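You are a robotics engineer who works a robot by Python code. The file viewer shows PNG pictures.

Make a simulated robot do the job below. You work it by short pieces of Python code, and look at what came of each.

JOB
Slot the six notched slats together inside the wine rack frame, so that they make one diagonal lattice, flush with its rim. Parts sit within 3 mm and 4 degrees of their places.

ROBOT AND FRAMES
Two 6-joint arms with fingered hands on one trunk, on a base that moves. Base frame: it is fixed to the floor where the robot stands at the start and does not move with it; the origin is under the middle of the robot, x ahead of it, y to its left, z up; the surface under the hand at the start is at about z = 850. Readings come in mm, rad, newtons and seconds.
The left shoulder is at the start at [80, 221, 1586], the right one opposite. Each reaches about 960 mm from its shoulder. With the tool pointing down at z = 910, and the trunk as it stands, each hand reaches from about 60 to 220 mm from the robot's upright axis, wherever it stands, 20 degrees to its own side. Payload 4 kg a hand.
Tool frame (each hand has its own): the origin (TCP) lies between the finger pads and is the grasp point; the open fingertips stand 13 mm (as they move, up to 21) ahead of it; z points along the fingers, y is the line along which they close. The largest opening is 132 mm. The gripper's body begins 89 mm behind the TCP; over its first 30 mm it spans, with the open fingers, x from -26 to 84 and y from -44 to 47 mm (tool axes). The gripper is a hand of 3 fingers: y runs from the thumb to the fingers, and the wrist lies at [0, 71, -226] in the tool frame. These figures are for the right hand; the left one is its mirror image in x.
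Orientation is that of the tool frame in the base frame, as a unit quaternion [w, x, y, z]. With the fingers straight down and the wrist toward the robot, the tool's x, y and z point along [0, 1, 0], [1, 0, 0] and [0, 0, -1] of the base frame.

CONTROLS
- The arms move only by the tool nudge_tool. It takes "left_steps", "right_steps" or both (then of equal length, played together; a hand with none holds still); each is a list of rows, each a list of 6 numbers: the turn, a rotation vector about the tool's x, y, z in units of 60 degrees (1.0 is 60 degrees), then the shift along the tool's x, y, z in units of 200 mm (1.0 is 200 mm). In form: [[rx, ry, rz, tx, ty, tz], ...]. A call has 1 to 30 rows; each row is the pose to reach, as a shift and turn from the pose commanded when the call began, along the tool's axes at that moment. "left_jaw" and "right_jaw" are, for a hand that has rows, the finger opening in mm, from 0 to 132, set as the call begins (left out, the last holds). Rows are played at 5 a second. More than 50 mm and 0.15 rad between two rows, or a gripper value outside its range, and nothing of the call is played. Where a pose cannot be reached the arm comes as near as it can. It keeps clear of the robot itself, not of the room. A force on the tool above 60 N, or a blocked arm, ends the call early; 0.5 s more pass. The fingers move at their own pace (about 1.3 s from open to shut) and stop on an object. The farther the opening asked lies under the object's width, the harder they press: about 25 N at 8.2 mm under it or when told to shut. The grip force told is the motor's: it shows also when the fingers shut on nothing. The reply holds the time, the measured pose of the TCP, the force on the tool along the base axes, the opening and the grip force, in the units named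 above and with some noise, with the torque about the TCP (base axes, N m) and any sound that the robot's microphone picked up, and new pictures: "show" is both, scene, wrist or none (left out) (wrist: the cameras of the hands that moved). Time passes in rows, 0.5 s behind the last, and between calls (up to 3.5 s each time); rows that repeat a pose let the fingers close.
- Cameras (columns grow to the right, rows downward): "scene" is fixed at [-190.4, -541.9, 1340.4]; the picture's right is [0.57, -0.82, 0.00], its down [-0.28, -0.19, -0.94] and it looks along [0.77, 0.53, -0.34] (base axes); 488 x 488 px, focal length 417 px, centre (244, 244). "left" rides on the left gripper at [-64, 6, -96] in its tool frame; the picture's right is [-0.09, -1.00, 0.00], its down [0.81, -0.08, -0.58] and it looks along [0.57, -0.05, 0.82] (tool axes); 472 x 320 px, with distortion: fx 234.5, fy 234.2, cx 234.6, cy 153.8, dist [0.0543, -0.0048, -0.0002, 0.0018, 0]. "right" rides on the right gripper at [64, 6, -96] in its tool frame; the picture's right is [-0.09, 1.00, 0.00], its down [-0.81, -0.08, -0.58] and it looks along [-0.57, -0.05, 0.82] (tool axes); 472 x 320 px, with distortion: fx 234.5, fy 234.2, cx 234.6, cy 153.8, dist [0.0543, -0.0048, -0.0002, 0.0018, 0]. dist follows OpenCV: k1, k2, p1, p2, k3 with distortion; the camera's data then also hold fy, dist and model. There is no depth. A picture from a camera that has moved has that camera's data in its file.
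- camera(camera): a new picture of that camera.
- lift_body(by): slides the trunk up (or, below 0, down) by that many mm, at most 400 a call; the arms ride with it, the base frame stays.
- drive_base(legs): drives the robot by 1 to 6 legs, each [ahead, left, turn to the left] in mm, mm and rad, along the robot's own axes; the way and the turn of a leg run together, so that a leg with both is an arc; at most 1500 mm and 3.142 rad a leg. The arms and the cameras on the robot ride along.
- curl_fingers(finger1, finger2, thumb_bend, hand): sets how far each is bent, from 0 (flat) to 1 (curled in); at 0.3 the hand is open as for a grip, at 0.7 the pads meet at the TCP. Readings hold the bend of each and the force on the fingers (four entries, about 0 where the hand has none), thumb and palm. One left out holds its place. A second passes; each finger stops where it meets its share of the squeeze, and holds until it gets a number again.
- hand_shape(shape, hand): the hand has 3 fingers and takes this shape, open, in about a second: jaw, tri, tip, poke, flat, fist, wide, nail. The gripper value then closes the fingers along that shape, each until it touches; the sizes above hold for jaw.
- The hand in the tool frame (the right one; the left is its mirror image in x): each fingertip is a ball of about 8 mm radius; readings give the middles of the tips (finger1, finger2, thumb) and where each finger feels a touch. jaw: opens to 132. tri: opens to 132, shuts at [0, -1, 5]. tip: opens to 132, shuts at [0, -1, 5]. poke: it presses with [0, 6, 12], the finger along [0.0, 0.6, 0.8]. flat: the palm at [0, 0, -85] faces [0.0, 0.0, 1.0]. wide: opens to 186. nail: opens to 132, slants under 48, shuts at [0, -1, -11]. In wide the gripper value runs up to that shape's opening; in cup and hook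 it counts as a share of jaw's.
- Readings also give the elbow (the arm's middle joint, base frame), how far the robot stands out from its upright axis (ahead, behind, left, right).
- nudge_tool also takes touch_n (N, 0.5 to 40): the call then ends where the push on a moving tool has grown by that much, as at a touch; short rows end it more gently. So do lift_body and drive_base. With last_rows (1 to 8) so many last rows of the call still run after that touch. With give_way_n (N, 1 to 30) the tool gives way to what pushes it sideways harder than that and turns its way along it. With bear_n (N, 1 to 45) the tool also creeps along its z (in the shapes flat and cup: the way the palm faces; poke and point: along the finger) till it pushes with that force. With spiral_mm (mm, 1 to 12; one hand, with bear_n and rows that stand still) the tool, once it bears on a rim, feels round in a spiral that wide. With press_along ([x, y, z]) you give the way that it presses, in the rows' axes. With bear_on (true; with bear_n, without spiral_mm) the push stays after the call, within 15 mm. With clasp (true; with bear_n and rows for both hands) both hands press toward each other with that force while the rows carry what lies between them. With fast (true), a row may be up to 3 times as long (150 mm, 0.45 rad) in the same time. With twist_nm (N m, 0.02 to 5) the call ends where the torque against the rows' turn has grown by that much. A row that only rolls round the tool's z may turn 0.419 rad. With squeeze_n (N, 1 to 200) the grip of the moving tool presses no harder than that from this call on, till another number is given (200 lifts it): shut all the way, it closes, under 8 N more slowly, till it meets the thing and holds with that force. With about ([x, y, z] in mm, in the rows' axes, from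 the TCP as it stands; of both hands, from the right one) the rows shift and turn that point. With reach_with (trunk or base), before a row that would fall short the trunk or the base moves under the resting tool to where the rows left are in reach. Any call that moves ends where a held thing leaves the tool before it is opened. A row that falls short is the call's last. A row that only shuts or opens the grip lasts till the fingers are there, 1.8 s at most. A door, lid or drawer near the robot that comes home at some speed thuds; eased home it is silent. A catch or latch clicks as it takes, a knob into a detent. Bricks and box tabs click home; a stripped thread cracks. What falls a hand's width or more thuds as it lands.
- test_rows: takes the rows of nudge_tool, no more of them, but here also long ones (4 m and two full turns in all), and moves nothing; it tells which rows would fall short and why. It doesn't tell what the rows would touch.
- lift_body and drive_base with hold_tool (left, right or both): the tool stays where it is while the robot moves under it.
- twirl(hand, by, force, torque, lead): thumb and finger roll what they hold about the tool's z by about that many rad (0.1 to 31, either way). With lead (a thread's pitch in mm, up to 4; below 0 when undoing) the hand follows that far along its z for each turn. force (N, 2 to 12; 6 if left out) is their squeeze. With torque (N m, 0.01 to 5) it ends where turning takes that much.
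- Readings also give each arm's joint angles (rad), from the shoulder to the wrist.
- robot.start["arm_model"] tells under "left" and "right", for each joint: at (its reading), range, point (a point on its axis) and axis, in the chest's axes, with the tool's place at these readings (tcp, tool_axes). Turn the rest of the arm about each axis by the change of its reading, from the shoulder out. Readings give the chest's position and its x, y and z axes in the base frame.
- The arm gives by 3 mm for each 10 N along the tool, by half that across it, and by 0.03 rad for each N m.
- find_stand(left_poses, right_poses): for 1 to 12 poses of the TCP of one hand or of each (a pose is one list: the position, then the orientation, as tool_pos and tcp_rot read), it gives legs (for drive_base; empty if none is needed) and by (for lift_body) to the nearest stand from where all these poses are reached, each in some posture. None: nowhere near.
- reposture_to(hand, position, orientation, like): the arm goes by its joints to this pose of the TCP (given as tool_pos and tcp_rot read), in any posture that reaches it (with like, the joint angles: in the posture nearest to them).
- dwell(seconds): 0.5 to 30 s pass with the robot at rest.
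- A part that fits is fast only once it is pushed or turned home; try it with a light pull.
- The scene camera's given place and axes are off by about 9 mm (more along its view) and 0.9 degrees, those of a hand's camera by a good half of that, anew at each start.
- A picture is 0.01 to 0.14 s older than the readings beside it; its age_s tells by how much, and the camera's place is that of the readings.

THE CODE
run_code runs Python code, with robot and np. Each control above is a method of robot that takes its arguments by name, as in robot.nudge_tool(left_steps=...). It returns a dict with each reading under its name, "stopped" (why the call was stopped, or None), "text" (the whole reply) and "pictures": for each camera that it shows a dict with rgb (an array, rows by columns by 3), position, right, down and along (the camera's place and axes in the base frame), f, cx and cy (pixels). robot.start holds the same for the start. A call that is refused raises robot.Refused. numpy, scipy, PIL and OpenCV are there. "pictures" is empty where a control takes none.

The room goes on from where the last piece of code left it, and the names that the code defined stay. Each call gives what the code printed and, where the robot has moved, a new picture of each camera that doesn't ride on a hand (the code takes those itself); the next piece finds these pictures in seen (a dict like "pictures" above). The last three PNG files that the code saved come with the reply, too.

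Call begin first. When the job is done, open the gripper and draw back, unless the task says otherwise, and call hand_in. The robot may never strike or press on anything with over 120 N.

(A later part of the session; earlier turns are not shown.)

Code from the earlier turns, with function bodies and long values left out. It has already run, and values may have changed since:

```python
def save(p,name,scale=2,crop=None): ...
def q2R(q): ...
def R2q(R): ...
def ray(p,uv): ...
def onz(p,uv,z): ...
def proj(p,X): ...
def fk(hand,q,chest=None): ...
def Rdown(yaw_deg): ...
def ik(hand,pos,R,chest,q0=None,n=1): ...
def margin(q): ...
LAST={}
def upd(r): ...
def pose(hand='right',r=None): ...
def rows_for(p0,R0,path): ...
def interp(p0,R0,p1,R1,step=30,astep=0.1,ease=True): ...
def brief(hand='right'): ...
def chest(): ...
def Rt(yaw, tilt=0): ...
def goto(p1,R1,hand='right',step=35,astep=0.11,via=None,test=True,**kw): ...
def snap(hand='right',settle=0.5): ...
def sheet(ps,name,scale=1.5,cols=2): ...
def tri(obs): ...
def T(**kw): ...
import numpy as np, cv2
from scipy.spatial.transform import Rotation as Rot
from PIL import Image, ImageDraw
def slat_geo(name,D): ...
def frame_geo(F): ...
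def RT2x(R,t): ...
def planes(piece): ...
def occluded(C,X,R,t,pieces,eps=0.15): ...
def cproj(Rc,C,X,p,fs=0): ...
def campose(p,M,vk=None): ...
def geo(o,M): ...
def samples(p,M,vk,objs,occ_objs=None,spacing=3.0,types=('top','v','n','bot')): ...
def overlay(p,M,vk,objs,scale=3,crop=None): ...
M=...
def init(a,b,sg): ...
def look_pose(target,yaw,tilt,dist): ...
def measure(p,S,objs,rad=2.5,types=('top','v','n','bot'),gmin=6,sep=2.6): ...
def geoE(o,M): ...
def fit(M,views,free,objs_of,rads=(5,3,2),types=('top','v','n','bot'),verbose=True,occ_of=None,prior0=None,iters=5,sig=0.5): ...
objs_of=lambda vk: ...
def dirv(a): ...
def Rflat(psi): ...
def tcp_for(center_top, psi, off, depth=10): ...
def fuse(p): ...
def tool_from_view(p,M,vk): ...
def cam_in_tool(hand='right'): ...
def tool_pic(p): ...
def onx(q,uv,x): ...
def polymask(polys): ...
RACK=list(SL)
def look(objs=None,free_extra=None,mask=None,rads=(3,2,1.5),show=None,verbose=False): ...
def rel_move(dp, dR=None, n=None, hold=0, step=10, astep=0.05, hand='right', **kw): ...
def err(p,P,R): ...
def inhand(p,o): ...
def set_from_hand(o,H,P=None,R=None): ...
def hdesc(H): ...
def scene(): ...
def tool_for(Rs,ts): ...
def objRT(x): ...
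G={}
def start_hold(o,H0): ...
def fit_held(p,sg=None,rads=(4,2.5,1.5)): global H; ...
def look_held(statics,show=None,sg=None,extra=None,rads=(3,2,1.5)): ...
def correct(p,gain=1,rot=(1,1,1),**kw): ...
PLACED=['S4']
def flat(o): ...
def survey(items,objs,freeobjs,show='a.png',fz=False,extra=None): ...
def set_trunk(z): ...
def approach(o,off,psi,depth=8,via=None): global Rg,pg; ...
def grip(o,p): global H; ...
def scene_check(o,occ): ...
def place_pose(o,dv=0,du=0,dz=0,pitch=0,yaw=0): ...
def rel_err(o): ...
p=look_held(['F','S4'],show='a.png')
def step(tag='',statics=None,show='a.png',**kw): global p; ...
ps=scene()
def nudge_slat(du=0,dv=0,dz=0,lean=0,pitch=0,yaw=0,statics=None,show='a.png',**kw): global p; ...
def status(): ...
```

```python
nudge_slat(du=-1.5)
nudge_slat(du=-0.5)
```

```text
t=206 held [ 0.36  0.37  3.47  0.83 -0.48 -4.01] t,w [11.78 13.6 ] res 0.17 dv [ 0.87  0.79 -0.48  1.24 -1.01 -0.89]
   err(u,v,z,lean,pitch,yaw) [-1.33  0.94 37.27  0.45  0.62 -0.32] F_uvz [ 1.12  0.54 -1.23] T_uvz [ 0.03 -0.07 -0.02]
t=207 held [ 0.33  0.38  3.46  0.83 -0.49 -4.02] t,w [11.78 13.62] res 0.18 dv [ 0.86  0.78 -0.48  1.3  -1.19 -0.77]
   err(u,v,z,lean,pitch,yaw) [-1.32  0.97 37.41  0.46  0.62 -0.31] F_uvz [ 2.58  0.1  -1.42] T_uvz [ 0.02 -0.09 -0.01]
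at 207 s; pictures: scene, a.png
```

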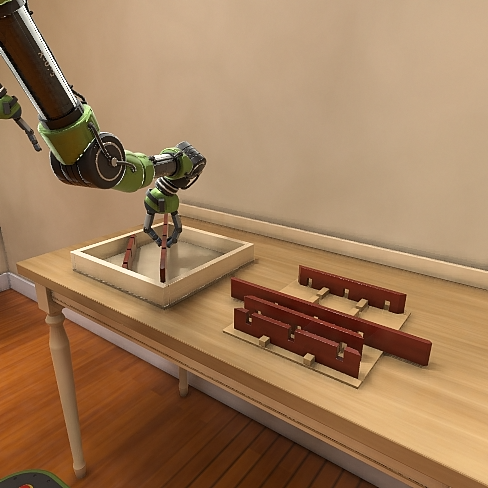

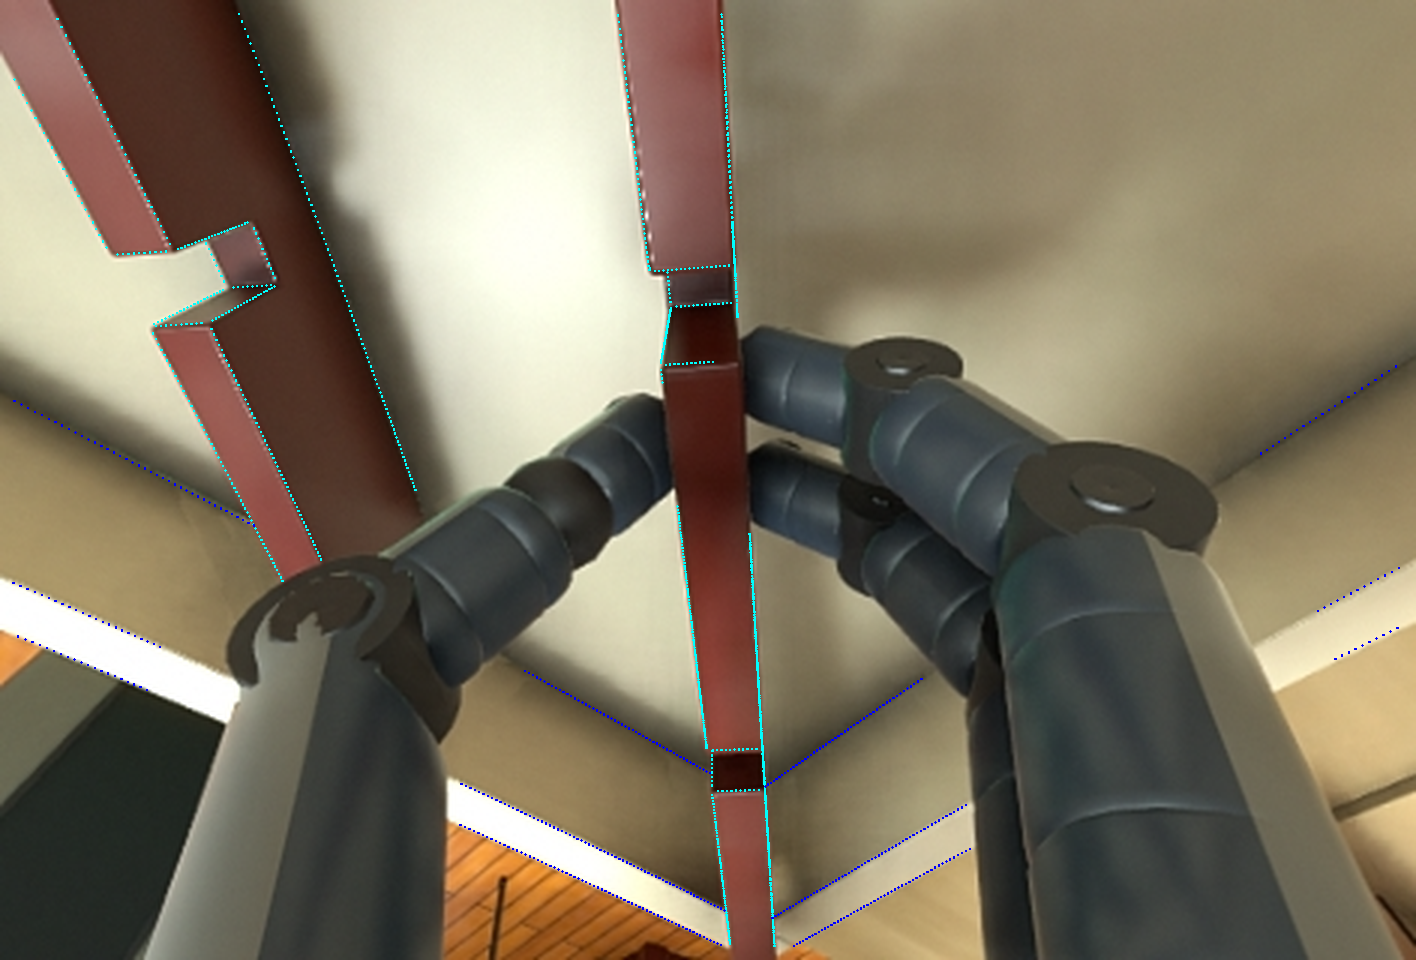

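```python
def Fuvz():
    Rs,_=place_pose(G['o']); return Rs.T@np.array(LAST['right_mean force'])
nudge_slat(du=1.5,dv=-0.4,pitch=-0.6,yaw=0.1)
for i in range(8):
    e=rel_err('S5'); F=Fuvz()
    if e[2]<6 or F[2]>1.5: break
    du=np.clip(F[0]/4,-.8,.8) if abs(F[0])>0.6 else np.clip(-0.3*e[0],-.4,.4)
    dv=np.clip(F[1]/4,-.8,.8) if abs(F[1])>0.6 else np.clip(-0.3*e[1],-.4,.4)
    st=nudge_slat(du=du,dv=dv,dz=-min(6,e[2]-4),pitch=np.clip(-0.4*(e[4]+0.4),-.4,.4),yaw=np.clip(-0.3*e[5],-.1,.1))
```

```text
t=208 held [ 0.07  0.35  3.47  0.82 -0.45 -3.3 ] t,w [11.79 13.43] res 0.16 dv [ 0.88  0.71 -0.72  0.41 -1.04 -1.79]
   err(u,v,z,lean,pitch,yaw) [-0.9   0.44 37.2   0.36  0.72 -0.3 ] F_uvz [-0.25  0.64 -0.96] T_uvz [ 0.01 -0.05 -0.03]
t=209 held [ 0.44  0.39  3.49  1.16 -0.68 -3.2 ] t,w [11.78 13.56] res 0.17 dv [ 1.12  0.02 -0.57 -0.05 -0.58 -1.78]
   err(u,v,z,lean,pitch,yaw) [-0.96  0.6  30.94  0.57  0.2  -0.2 ] F_uvz [-0.01 -0.3  -1.82] T_uvz [ 0.03 -0.01 -0.05]
t=210 held [ 0.04  0.35  3.48  0.94 -0.53 -3.16] t,w [11.77 13.41] res 0.19 dv [ 0.17  0.52 -0.04  0.72  0.8  -1.5 ]
   err(u,v,z,lean,pitch,yaw) [ 0.23  0.41 25.    0.4   0.2   0.06] F_uvz [-0.19  1.02 -1.48] T_uvz [ 0.01 -0.05 -0.02]
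t=212 held [ 0.44  0.4   3.48  0.85 -0.48 -3.59] t,w [11.77 13.55] res 0.17 dv [ 1.03  0.36 -0.24  0.03 -0.49 -0.99]
   err(u,v,z,lean,pitch,yaw) [-0.17  0.64 18.01  0.36 -0.53  0.06] F_uvz [ 0.18  0.61 -1.1 ] T_uvz [ 0.01 -0.05 -0.01]
t=213 held [ 0.06  0.38  3.47  0.82 -0.31 -3.59] t,w [11.76 13.43] res 0.24 dv [ 1.69 -0.38 -0.54 -1.15 -0.59 -0.52]
   err(u,v,z,lean,pitch,yaw) [ 0.21  0.74 13.39  0.26 -0.5   0.11] F_uvz [ 0.15  0.25 -1.64] T_uvz [-0.03 -0.07 -0.02]
t=214 held [ 0.6   0.49  3.47  0.72 -0.44 -4.76] t,w [11.74 13.44] res 0.23 dv [ 0.64  0.31 -0.35 -0.51 -0.6  -0.5 ]
   err(u,v,z,lean,pitch,yaw) [ 0.34  1.24  7.06  0.37 -1.7   0.26] F_uvz [-2.15  0.97 -0.14] T_uvz [-0.01 -0.04 -0.01]
t=216 held [ 0.52  0.44  3.49  0.79 -0.47 -4.1 ] t,w [11.71 13.52] res 0.22 dv [ 0.96 -0.43 -0.56 -1.39 -1.1   0.05]
   err(u,v,z,lean,pitch,yaw) [-0.28  1.3   3.52  0.46 -0.72  0.13] F_uvz [ 0.17  0.28 -1.9 ] T_uvz [-0.01 -0.03 -0.06]
at 216 s; pictures: scene, a.png
```

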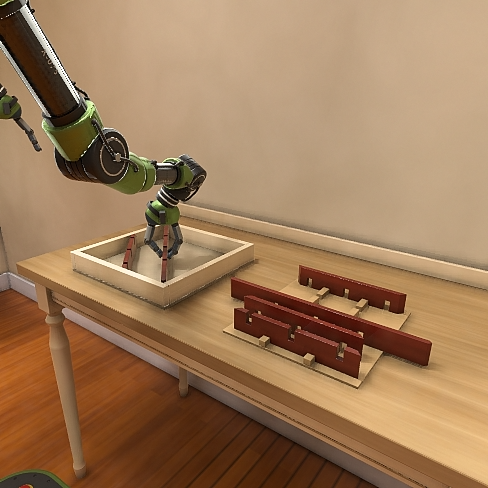

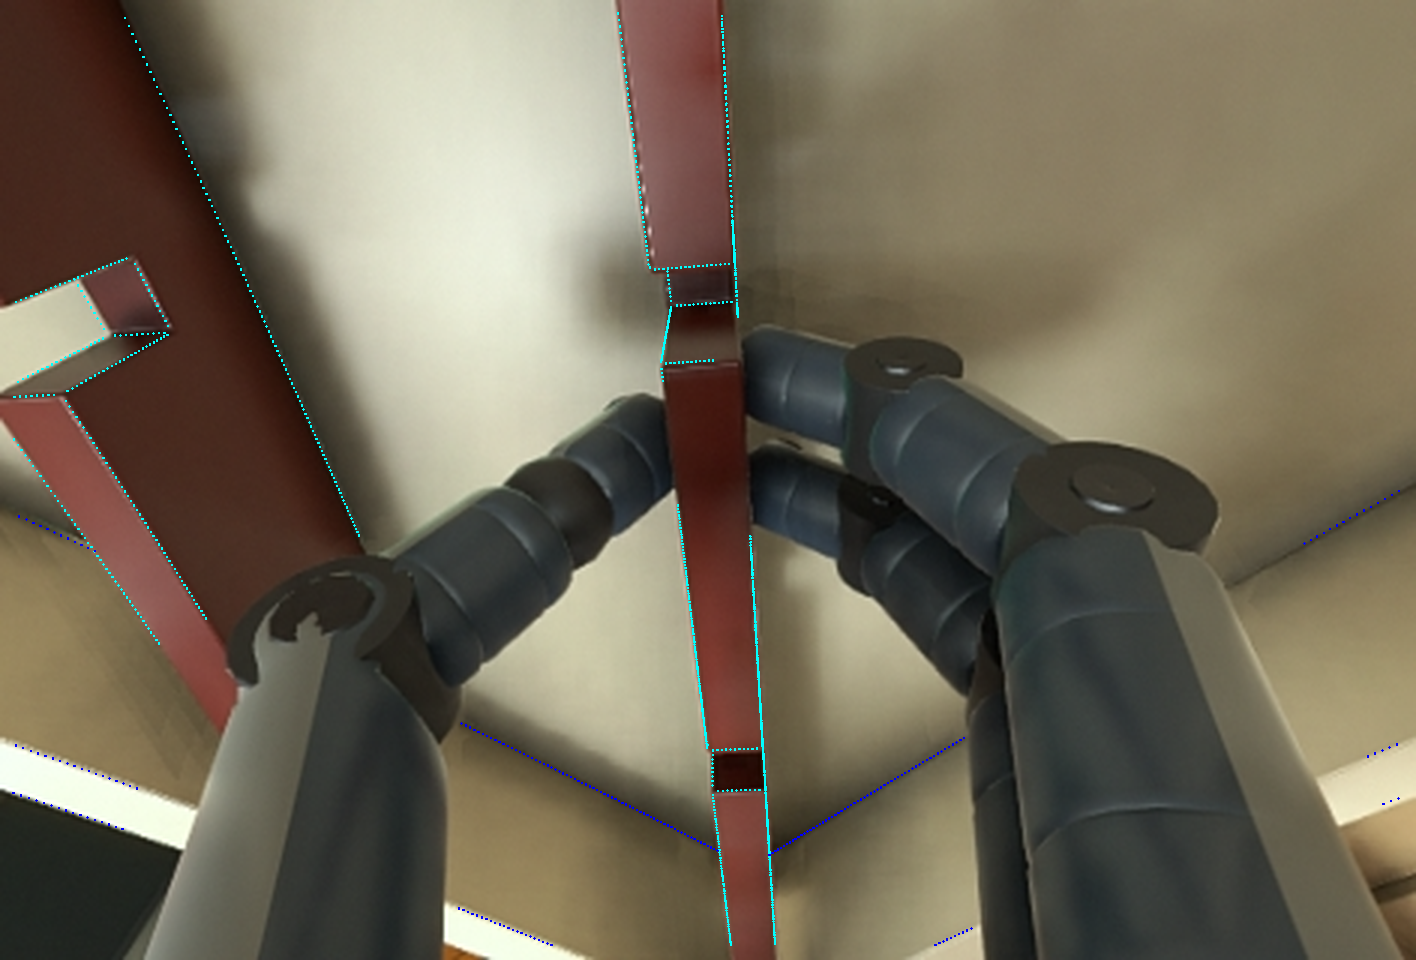

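```python
nudge_slat(dz=-2,dv=-0.3)
for i in range(4):
    if Fuvz()[2]>0.5: break
    nudge_slat(dz=-1)
def release(o):
    r=upd(robot.nudge_tool(right_steps=[[0]*6]*4,right_jaw=24)); brief()
    PLACED.append(o); flat(o)
    p=look(objs=['F']+PLACED,free_extra={o:[2,2,0,1,0,0]}); print('released',rel_err(o))
    r=rel_move([0,0,50],n=6,touch_n=3); print(r['stopped'])
release('S5')
upd(robot.hand_shape(shape='wide',hand='right'))
vs=survey([((720,400,906),270,20,190),((590,330,906),270,25,200),((510,190,906),270,25,190),((600,310,906),225,30,290)],['F']+PLACED,PLACED)
```

```text
t=217 held [ 0.49  0.44  3.5   0.87 -0.52 -3.83] t,w [11.68 13.49] res 0.25 dv [ 1.48 -0.2  -0.03 -1.27 -0.4  -0.33]
   err(u,v,z,lean,pitch,yaw) [-0.63  1.35  2.33  0.56 -0.41  0.02] F_uvz [ 0.67  0.04 -1.17] T_uvz [-0.01 -0.01 -0.01]
t=218 held [ 0.14  0.36  3.48  0.84 -0.52 -3.57] t,w [11.71 13.06] res 0.24 dv [ 0.94  0.62 -0.31  0.01 -0.92 -0.5 ]
   err(u,v,z,lean,pitch,yaw) [-0.12  0.86  1.12  0.57 -0.14  0.05] F_uvz [ 0.21  0.65 -1.71] T_uvz [-0.01 -0.02 -0.01]
t=219 held [ 0.36  0.42  3.48  0.93 -0.54 -3.53] t,w [11.72 13.49] res 0.22 dv [ 0.14  0.39  0.02  0.26 -0.4  -0.17]
   err(u,v,z,lean,pitch,yaw) [-0.82  1.17  0.4   0.48 -0.08  0.01] F_uvz [1.54 0.02 0.63] T_uvz [ 0.02 -0.03 -0.06]
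right pos [600.4 270.3 898.2] F [0.5, 0.3, 0.0] T [-0.01, 0.0, 0.03] open 25.5 gf 0.1 q [-0.187, 0.44, 0.0, 0.969, 0.606, -1.761, 0.969] stopped None
released [-0.77 -0.66  0.   -0.05  0.06  0.07]
None
rad 3 n 3073 med|e| 0.176 out 0.03
rad 2 n 3067 med|e| 0.172 out 0.02
rad 1.5 n 3066 med|e| 0.168 out 0.01
S4 [-0.02 -1.15  0.09 -0.05  0.06 -0.09] sd [0.06 0.06 0.   0.03 0.   0.  ]
S5 [-0.13 -1.07  0.   -0.05  0.06 -0.03] sd [0.07 0.07 0.   0.02 0.   0.  ]
at 235 s; pictures: scene, a.png
```

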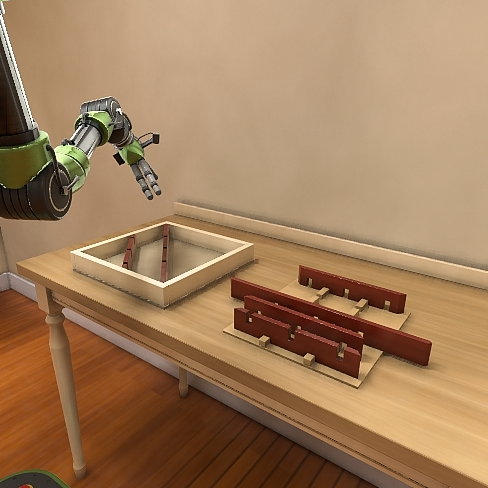

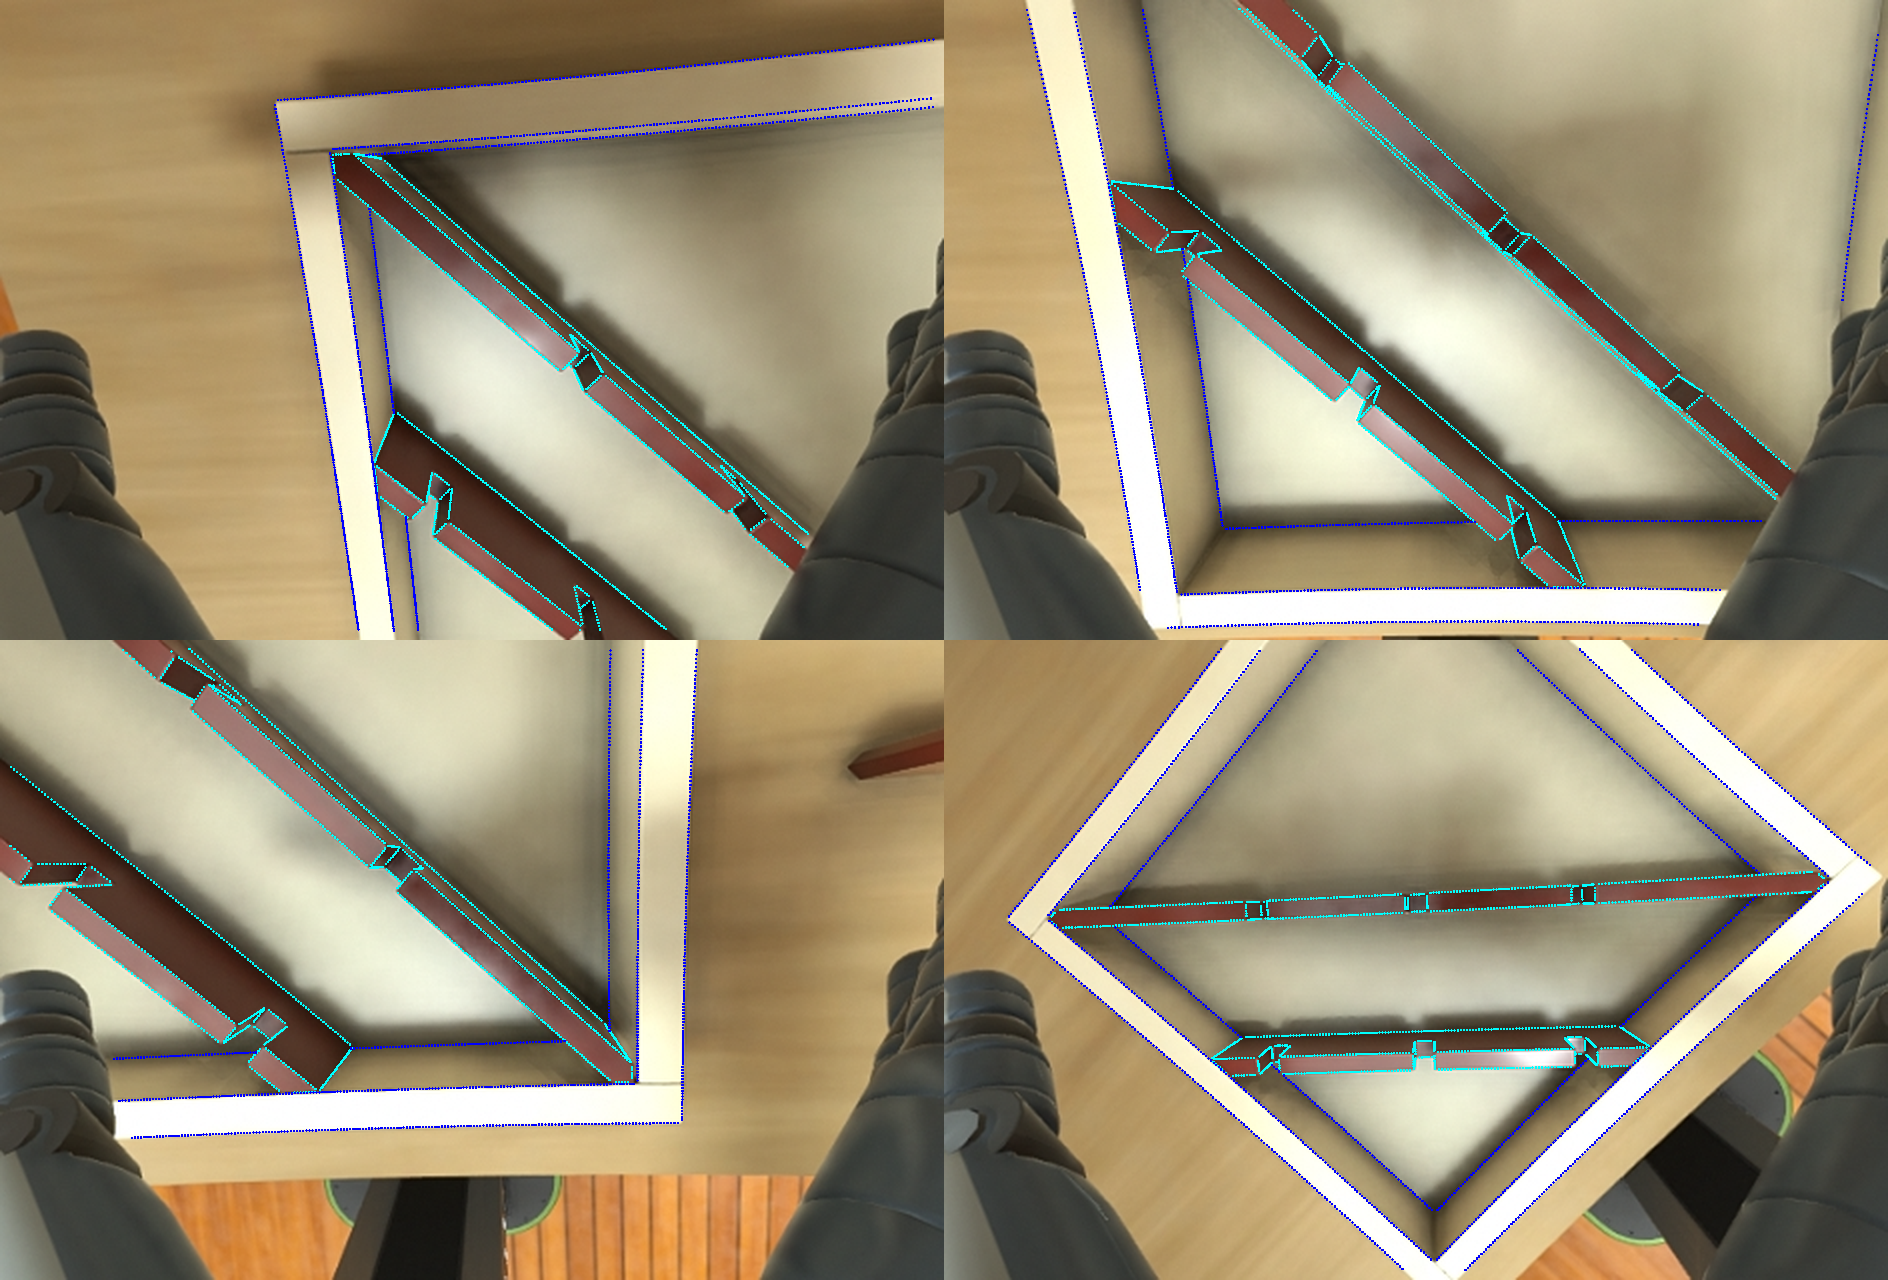

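```python
VS2=dict(vs)
psi=M['S1'][3]-90
pg=tcp_for(M['S1'][:3],psi,-26,8); print(pg,chest())
for cz in (1586,1560,1540):
    o=[]
    for dz in (0,25,45,60,75,90):
        e,q=ik('right',pg+[0,0,dz],Rdown(psi),np.array([44,332,cz]),q0=[0.7,0.5,0,0.8,-0.4,-1.86,-0.6]); o.append(-round(e,1) if e>1 else round(margin(q),2))
    print(cz,o,q)
# carry path at z=965
for s in np.linspace(0,1,7):
    P=pg*(1-s)+np.array([668,198,897])*s+[0,0,68]; y=psi*(1-s)-46.5*s
    e,q=ik('right',P,Rdown(y),np.array([44,332,1586]),q0=[0.3,0.5,0,0.8,0,-1.86,0]); print(P,round(y),round(e,1),q)
k=list(vs); 
sheet([vs[k[0]]['rgb'][55:125,145:215],vs[k[2]]['rgb'][180:250,275:345],vs[k[1]]['rgb'][70:140,60:130],vs[k[1]]['rgb'][245:315,270:340]],'a.png',8)
```

```text
[ 454.83 -237.78  897.24] [  42.5  334.1 1540.8]
1586 [np.float64(0.25), np.float64(0.17), np.float64(0.09), np.float64(0.04), np.float64(-1.1), np.float64(-11.5)] [ 0.72  0.44  0.    1.07 -0.48 -2.01 -0.81]
1560 [np.float64(0.16), np.float64(0.07), np.float64(0.01), np.float64(-8.7), np.float64(-18.8), np.float64(-28.4)] [ 0.72  0.41  0.    1.18 -0.5  -2.01 -0.86]
1540 [np.float64(0.09), np.float64(0.01), np.float64(-12.1), np.float64(-22.1), np.float64(-31.5), np.float64(-40.4)] [ 0.73  0.38  0.    1.27 -0.51 -2.01 -0.91]
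[ 454.83 -237.78  965.24] -1 0.0 [ 0.71  0.46  0.    1.   -0.47 -1.99 -0.76]
[ 490.36 -165.15  965.2 ] -9 23.9 [ 0.58  0.44  0.    0.98 -0.31 -2.01 -0.5 ]
[525.88 -92.52 965.16] -16 36.8 [ 0.44  0.58  0.    0.71 -0.11 -2.01 -0.18]
[561.41 -19.89 965.12] -24 33.0 [ 0.3   0.61  0.    0.65  0.08 -2.01  0.13]
[596.94  52.74 965.08] -31 15.6 [ 0.17  0.54  0.    0.82  0.27 -2.01  0.42]
[632.47 125.37 965.04] -39 0.0 [ 0.05  0.59  0.    0.77  0.42 -1.93  0.66]
[668. 198. 965.] -46 0.0 [-0.06  0.79  0.    0.4   0.52 -1.68  0.8 ]
at 235 s; pictures: a.png
```

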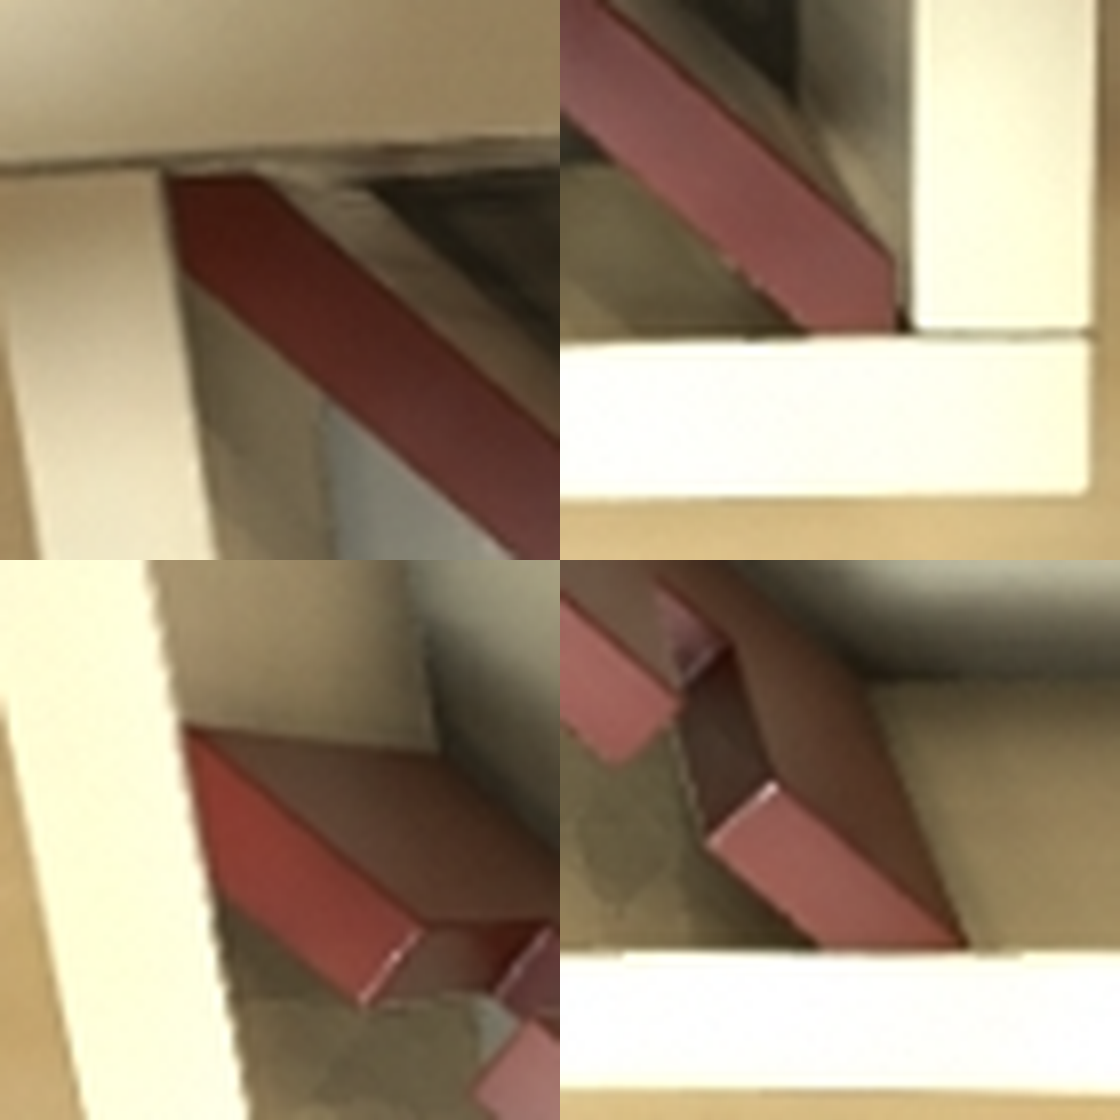

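```python
def Rf(psi,a): return Rdown(psi)@Rot.from_euler('x',-a,degrees=True).as_matrix()
upd(robot.hand_shape(shape='jaw',hand='right'))
set_trunk(1586); brief()
psi=M['S1'][3]-90
via=[(np.array([640,230,1030.]),Rf(300,5)),(np.array([640,120,1020.]),Rf(330,18)),(np.array([560,-80,1010.]),Rf(348,22)),(np.array([470,-238,990.]),Rf(psi,10))]
for P,R in via: print(ik('right',P,R,chest(),q0=[0.3,0.5,0,0.9,0,-1.86,0]))
p=approach('S1',-26,psi,via=via)
```

```text
right pos [ 605.5  291.4 1123. ] F [-0.1, 0.6, -0.5] T [-0.01, 0.02, 0.02] open 131.7 gf 0.1 q [-0.532, 0.11, 0.0, 1.868, -0.232, -1.157, 2.691] stopped None
(np.float64(6.351510172967739e-13), array([-0.13,  0.48,  0.  ,  1.16,  0.59, -1.85,  1.29]))
(np.float64(1.608268583086976), array([-0.02,  0.38,  0.  ,  1.31,  0.21, -2.01,  0.6 ]))
(np.float64(5.500754339620063), array([ 0.42,  0.21,  0.  ,  1.51, -0.07, -2.01, -0.23]))
(np.float64(3.6435284799879654e-13), array([ 0.74,  0.38,  0.  ,  1.21, -0.37, -1.98, -0.8 ]))
NOT REACHABLE right hand would fall short: row 23, 24, 25, 26, 27, 28, 29, 30 (row 23: joint 5 at its end (1 is at the shoulder); short by 7.0 mm and 0.035 rad; no clear posture reaches the last pose from here; it does with the base 0.0 mm ahead and 100.0 to the left; it does with the tool turned by [0.122, -0.227, 0.07] rad about the base axes; with reach_with the robot looks for a place from which the rows are in reach)
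right fingertips at the last pose, as now bent (base frame): [[642.0, -58.0, 1035.0], [636.0, -81.0, 1035.0], [504.0, -34.0, 981.0]]
Traceback (most recent call last):
  File "code38", line 8, in <module>
    p=approach('S1',-26,psi,via=via)
  File "code28", line 8, in approach
    goto(pg+[0,0,45],Rg,via=via,right_jaw=23)
    ~~~~^^^^^^^^^^^^^^^^^^^^^^^^^^^^^^^^^^^^^
  File "code8", line 17, in goto
    print('NOT REACHABLE',t); raise RuntimeError('reach')
                              ^^^^^^^^^^^^^^^^^^^^^^^^^^^
RuntimeError: reach
at 238 s; pictures: scene
```

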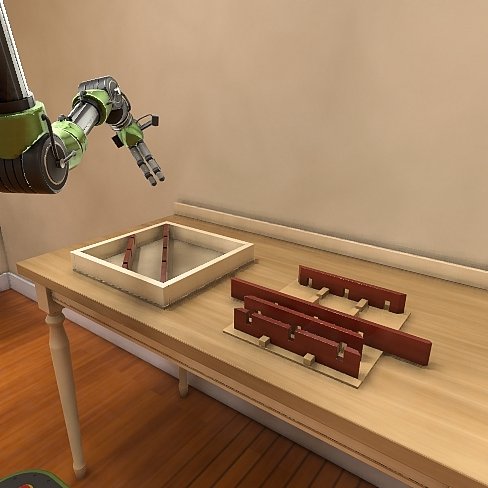

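```python
def check_path(pts,q0):
    out=[]; q=q0
    for (a,A),(b,B) in zip(pts[:-1],pts[1:]):
        for P,R in interp(np.array(a,float),A,b,B,40,0.15,ease=False):
            e,q=ik('right',P,R,chest(),q0=q); out.append(-round(e,1) if e>1 else round(margin(q),2))
    return np.array(out)
via=[(np.array([665,220,1010.]),Rf(300,3)),(np.array([720,110,1000.]),Rf(328,15)),(np.array([680,-90,1000.]),Rf(346,20)),(np.array([530,-238,990.]),Rf(psi,14))]
print(check_path([pose()]+via+[(pg+[0,0,45],Rdown(psi))],LAST['right_joint angles']))
```

```text
[0.43 0.46 0.51 0.57 0.59 0.5  0.42 0.34 0.28 0.23 0.21 0.2  0.21 0.25 0.2  0.17 0.15 0.15 0.16 0.18 0.14 0.12 0.1  0.1  0.1  0.11 0.1  0.1  0.1 ]
at 238 s; pictures: none, as the robot has not moved
```

```python
p=approach('S1',-26,psi,via=via)
```

```text
err [  1.02  -2.7  -19.43] [-1.87  1.25  2.02] dv [ 0.31  0.68  0.67  0.29 -0.25  0.11]
err [ -0.15   0.25 -24.35] [-1.25  1.4   1.02] dv [0.04 0.8  0.3  0.19 0.76 0.69]
err [0.44 0.39 0.1 ] [-1.27  1.24  1.36] dv [ 0.1   0.14  0.25 -0.25  0.83  0.51]
err [-0.2  -0.09  0.19] [-0.17  0.56  1.61] [ 455.28 -211.72  905.24   88.59   -0.32    0.03]
right pos [ 455.3 -237.2  896.5] F [0.9, -0.3, 0.0] T [0.02, -0.03, -0.01] open 23.4 gf 0.1 q [0.721, 0.567, 0.0, 0.607, -0.426, -1.73, -0.639] stopped None
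at 253 s; pictures: scene, b.png
```

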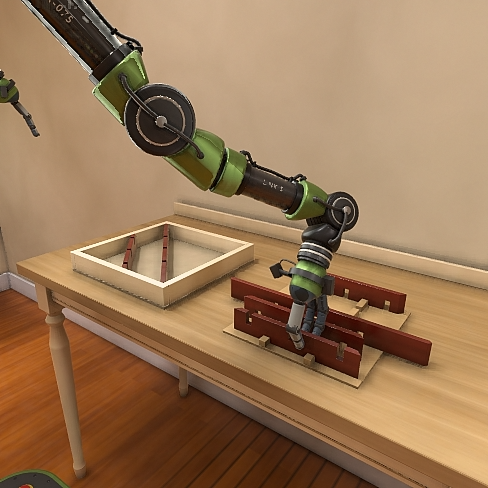

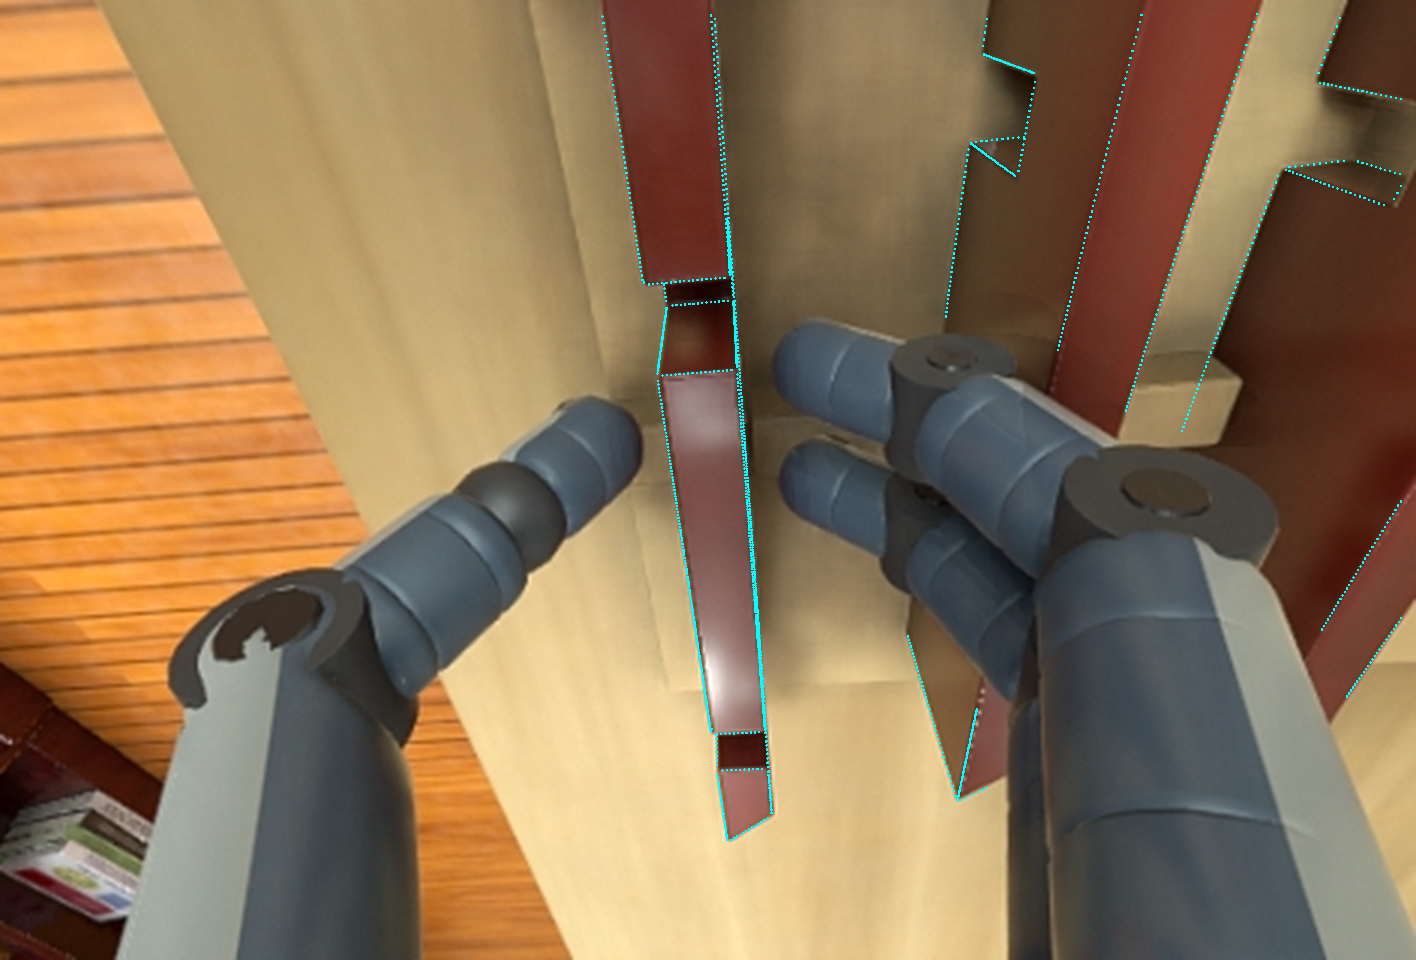

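```python
grip('S1',p)
p=look_held(RACK)
for dz,n in ((8,3),(20,4),(36,5)):
    r=rel_move([0,0,dz],n=n,touch_n=5); p=look_held(RACK,show='a.png'); print(M['S1'],LAST['right_mean force'],r['stopped'])
brief()
Pp,Rp=tool_for(*place_pose('S1',dv=2.5,dz=72)); print(Pp)
via=[(np.array([470,-238,985.]),Rf(psi,10)),(np.array([545,-225,1000.]),Rf(psi,16)),(np.array([680,-90,1005.]),Rf(346,20)),(np.array([710,110,1000.]),Rf(326,14))]
print(check_path([pose()]+via+[(Pp,Rp)],LAST['right_joint angles']))
```

```text
before [  0.     0.16   3.5   -0.04  -0.29  -0.04 -26.1    0.   -11.7    0.  ]
right pos [ 455.6 -237.3  896.2] F [1.7, -0.9, 0.5] T [-0.01, -0.01, -0.05] open 9.8 gf 25.1 q [0.721, 0.567, 0.0, 0.607, -0.426, -1.728, -0.639] stopped None
[[11.8, 5.9, 4.2], [-12.1, 5.8, 3.7], [-0.2, -5.7, 2.6]] [12.2, 11.0, 0.0, 0.0, 22.2, 0.1]
t=255 held [-0.61  0.49  3.47 -0.12  0.72 -0.71] t,w [11.8  13.39] res 0.14 dv [-0.15  0.16  0.18 -0.61  0.07  0.88]
t=257 held [-0.59  0.43  3.48 -0.13  0.9  -1.45] t,w [11.79 13.39] res 0.11 dv [ 0.28  0.45  0.4  -0.51 -0.21  1.97]
[ 456.01 -212.04  912.66   88.61    0.7     1.49] [1.11, -0.08, -0.98] None
t=259 held [-0.59  0.31  3.45 -0.42  2.18 -1.34] t,w [11.82 13.34] res 0.09 dv [ 0.08  0.44  0.1   0.34 -0.13  0.4 ]
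[ 455.86 -211.55  933.29   88.86    2.07    1.31] [0.11, 0.1, -1.09] None
t=261 held [-0.59  0.31  3.44 -0.42  2.22 -1.34] t,w [11.84 13.33] res 0.10 dv [-0.04  0.12 -0.3   0.36  0.13 -0.27]
[ 456.32 -211.29  969.38   88.92    2.19    1.35] [0.18, 0.54, -1.22] None
right pos [ 455.7 -237.3  962.5] F [0.2, 0.2, -0.6] T [-0.03, 0.02, 0.03] open 10.0 gf 25.1 q [0.719, 0.456, 0.0, 0.997, -0.461, -1.981, -0.761] stopped None
[666.8  200.84 970.09]
[0.03 0.04 0.06 0.09 0.08 0.08 0.09 0.11 0.15 0.13 0.12 0.12 0.13 0.16 0.2  0.21 0.23 0.27]
at 261 s; pictures: scene, a.png
```

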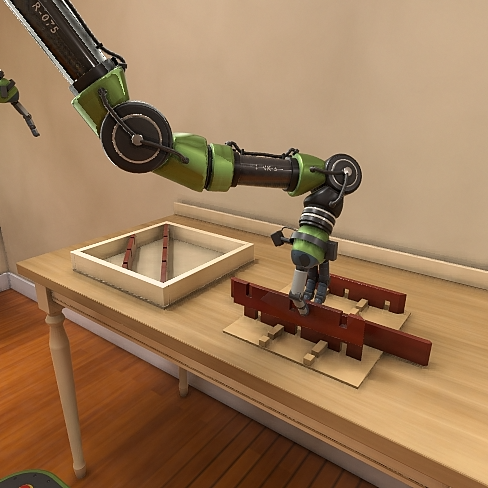

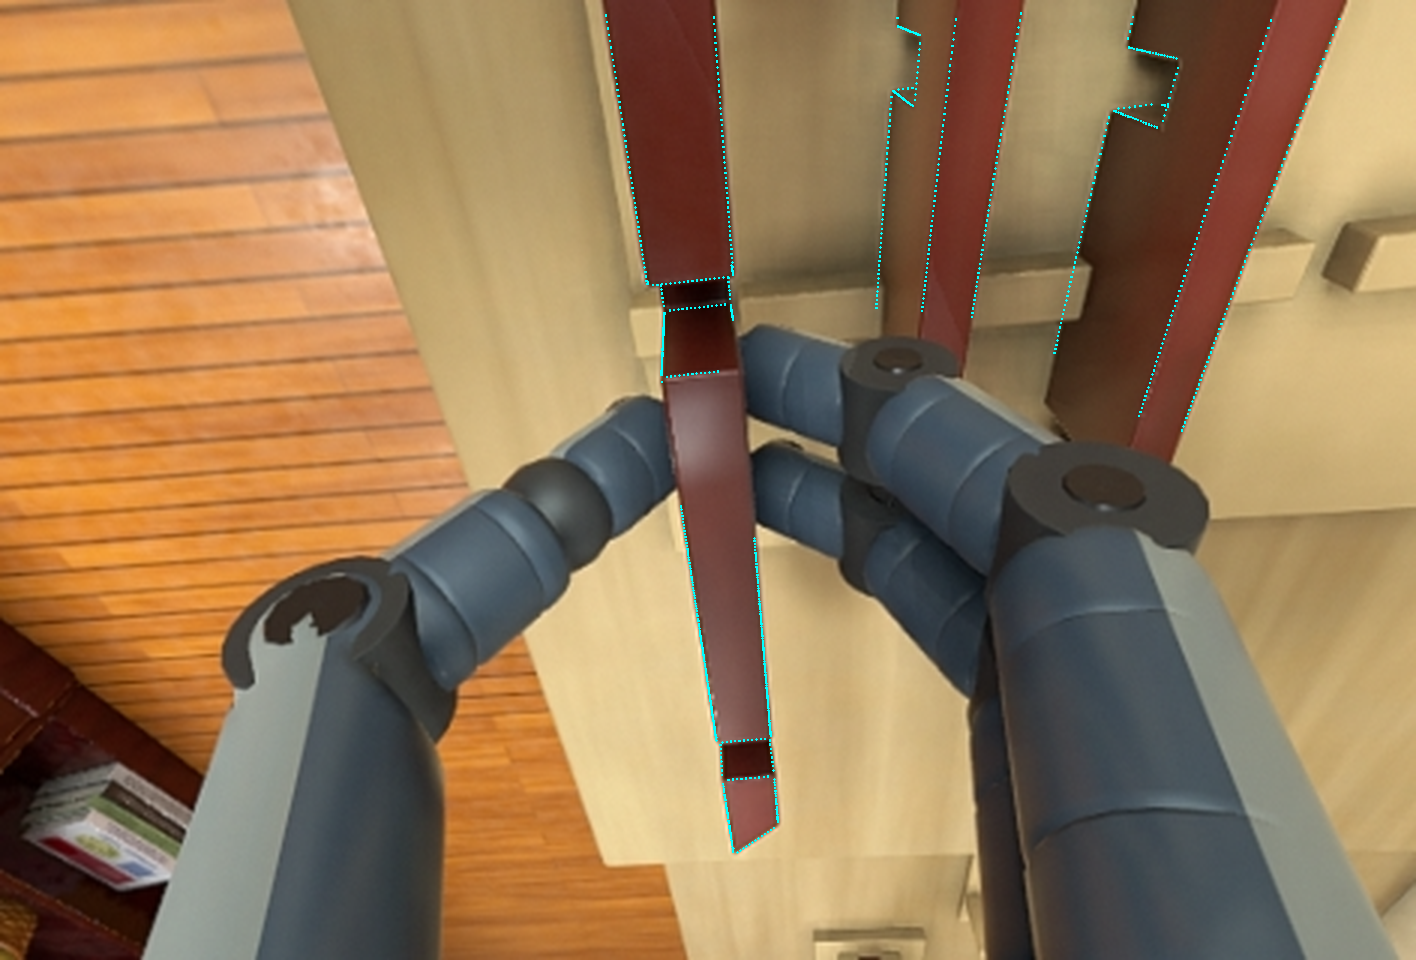

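```python
goto(Pp+[0,0,5],Rp,via=via,step=25,astep=0.07); brief()
upd(robot.lift_body(by=-45,hold_tool='right')); brief()
p=look_held(['F']+PLACED,show='a.png'); status()
step(dz=60,dv=2.5,pitch=0.5)
```

```text
right pos [668.  201.4 976.4] F [1.1, 0.2, -1.5] T [-0.02, 0.01, -0.03] open 9.3 gf 24.7 q [-0.068, 0.649, 0.0, 0.721, 0.518, -1.78, 0.883] stopped None
right pos [667.5 201.8 976.9] F [-0.2, -0.4, -1.8] T [-0.04, 0.03, -0.01] open 9.3 gf 25.3 q [-0.068, 0.602, 0.0, 0.934, 0.543, -1.923, 0.972] stopped None
t=273 held [-0.45 -0.16  3.42 -0.57  1.79 -1.03] t,w [11.81 13.48] res 0.13 dv [ 0.29  0.   -0.36  0.19  0.58  0.5 ]
   err(u,v,z,lean,pitch,yaw) [ 1.78  2.49 78.02 -0.39 -0.12  0.02] F_uvz [-0.07  0.1  -1.08] T_uvz [-0.02  0.03 -0.03]
t=274 held [-0.44 -0.15  3.43 -0.57  1.76 -1.05] t,w [11.8  13.55] res 0.12 dv [ 0.72  0.17 -0.8   0.36 -0.37  0.43]
   err(u,v,z,lean,pitch,yaw) [-0.34  2.26 59.62 -0.33  0.51  0.03] F_uvz [ 0.14 -0.23 -1.22] T_uvz [ 0.03  0.03 -0.01]
at 274 s; pictures: scene, a.png
```

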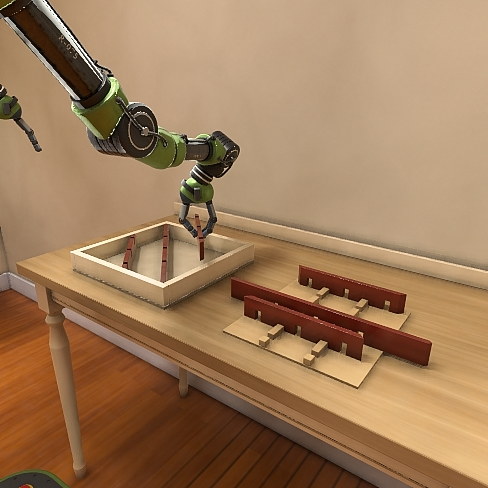

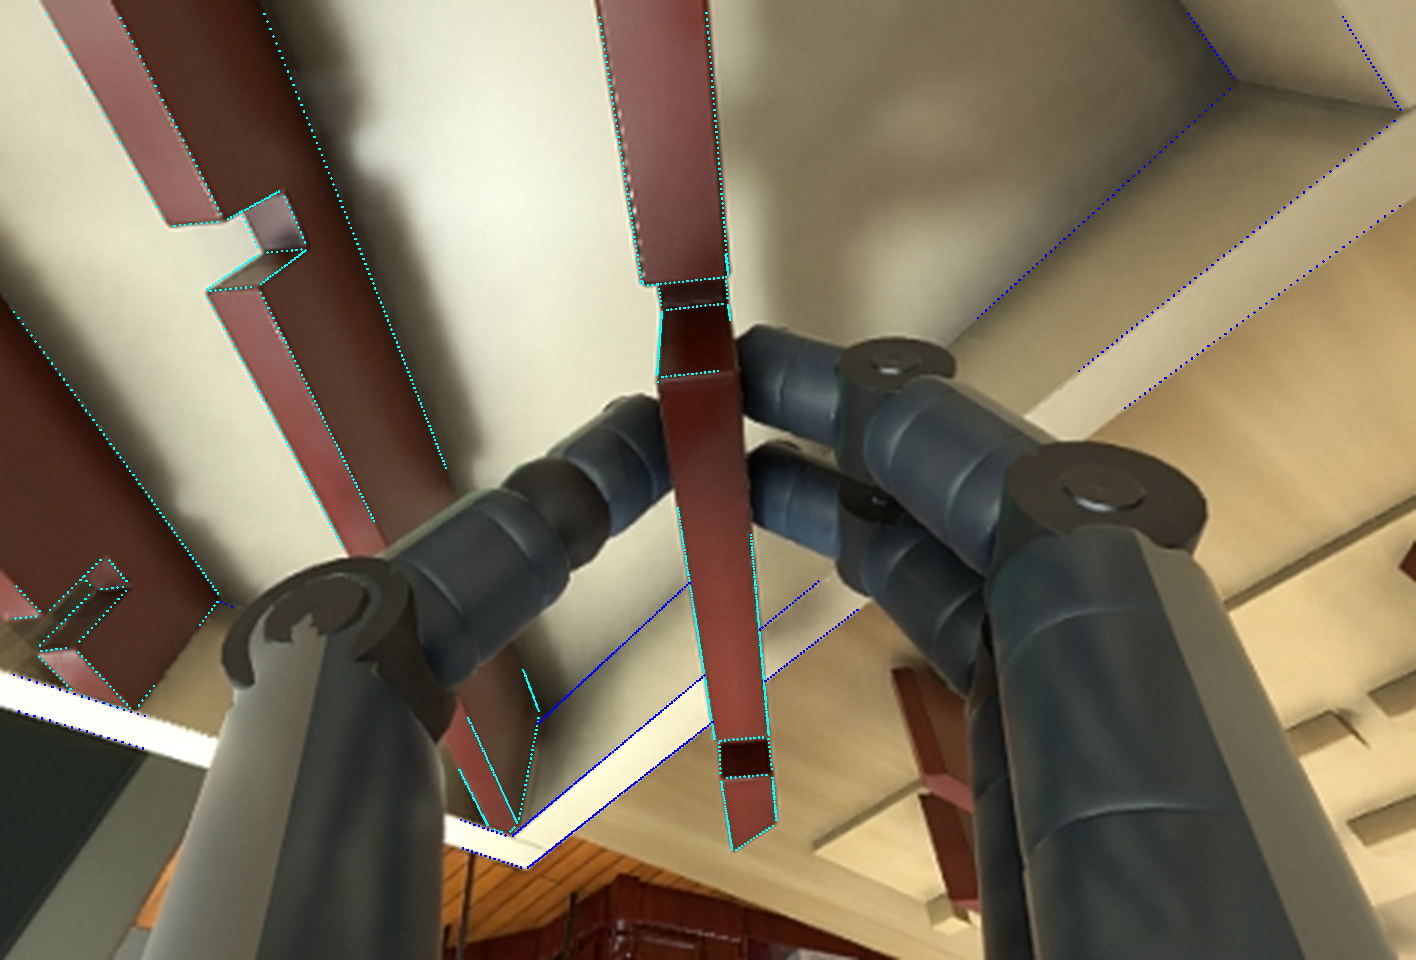

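```python
for dz in (42,20,5):
    if step(dz=dz,dv=2.0,pitch=0.5,rot=(.6,.6,.5)): break
step(dz=2.5,dv=0.5,du=0.1,pitch=0.5,rot=(.5,.5,.4),gain=0.8)
step(dz=2.0,dv=0.2,du=0.1,pitch=0.5,rot=(.5,.5,.4),gain=0.6)
```

```text
t=276 held [-0.44 -0.16  3.43 -0.57  1.77 -1.03] t,w [11.79 13.56] res 0.13 dv [ 0.47  0.33  0.24  0.49 -1.06  0.64]
   err(u,v,z,lean,pitch,yaw) [ 0.08  2.02 41.73  0.23  0.52  0.02] F_uvz [-0.01  0.32 -1.04] T_uvz [-0.    0.04  0.01]
t=278 held [-0.5  -0.18  3.43 -0.58  1.76 -1.04] t,w [11.77 13.5 ] res 0.13 dv [ 0.67  0.12 -0.66  0.64 -0.92 -0.78]
   err(u,v,z,lean,pitch,yaw) [-0.51  2.16 20.28  0.19  0.56 -0.03] F_uvz [ 0.71  0.08 -1.29] T_uvz [-0.06  0.02  0.01]
t=280 held [-0.56 -0.17  3.45 -0.6   1.71 -1.05] t,w [11.76 13.5 ] res 0.15 dv [ 0.65 -0.34 -0.25 -0.32 -0.33 -0.9 ]
   err(u,v,z,lean,pitch,yaw) [ 0.97  2.7   5.43  0.17  0.57 -0.01] F_uvz [-0.27 -0.5  -1.08] T_uvz [-0.02  0.09 -0.03]
t=282 held [-0.55 -0.15  3.45 -0.61  1.64 -1.05] t,w [11.77 13.55] res 0.14 dv [ 0.98  0.2   0.    0.06  0.08 -1.29]
   err(u,v,z,lean,pitch,yaw) [-0.1   0.61  2.93 -0.27  0.48 -0.04] F_uvz [ 0.31 -0.09 -1.35] T_uvz [ 0.01  0.03 -0.03]
t=283 held [-0.55 -0.14  3.45 -0.61  1.57 -1.05] t,w [11.78 13.55] res 0.15 dv [ 0.48 -0.12 -0.33  0.47  0.47 -1.15]
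   err(u,v,z,lean,pitch,yaw) [ 0.18 -0.31  2.01 -0.28  0.44  0.01] F_uvz [ 0.31  0.21 -0.51] T_uvz [-0.03  0.06 -0.01]
at 283 s; pictures: scene, a.png
```

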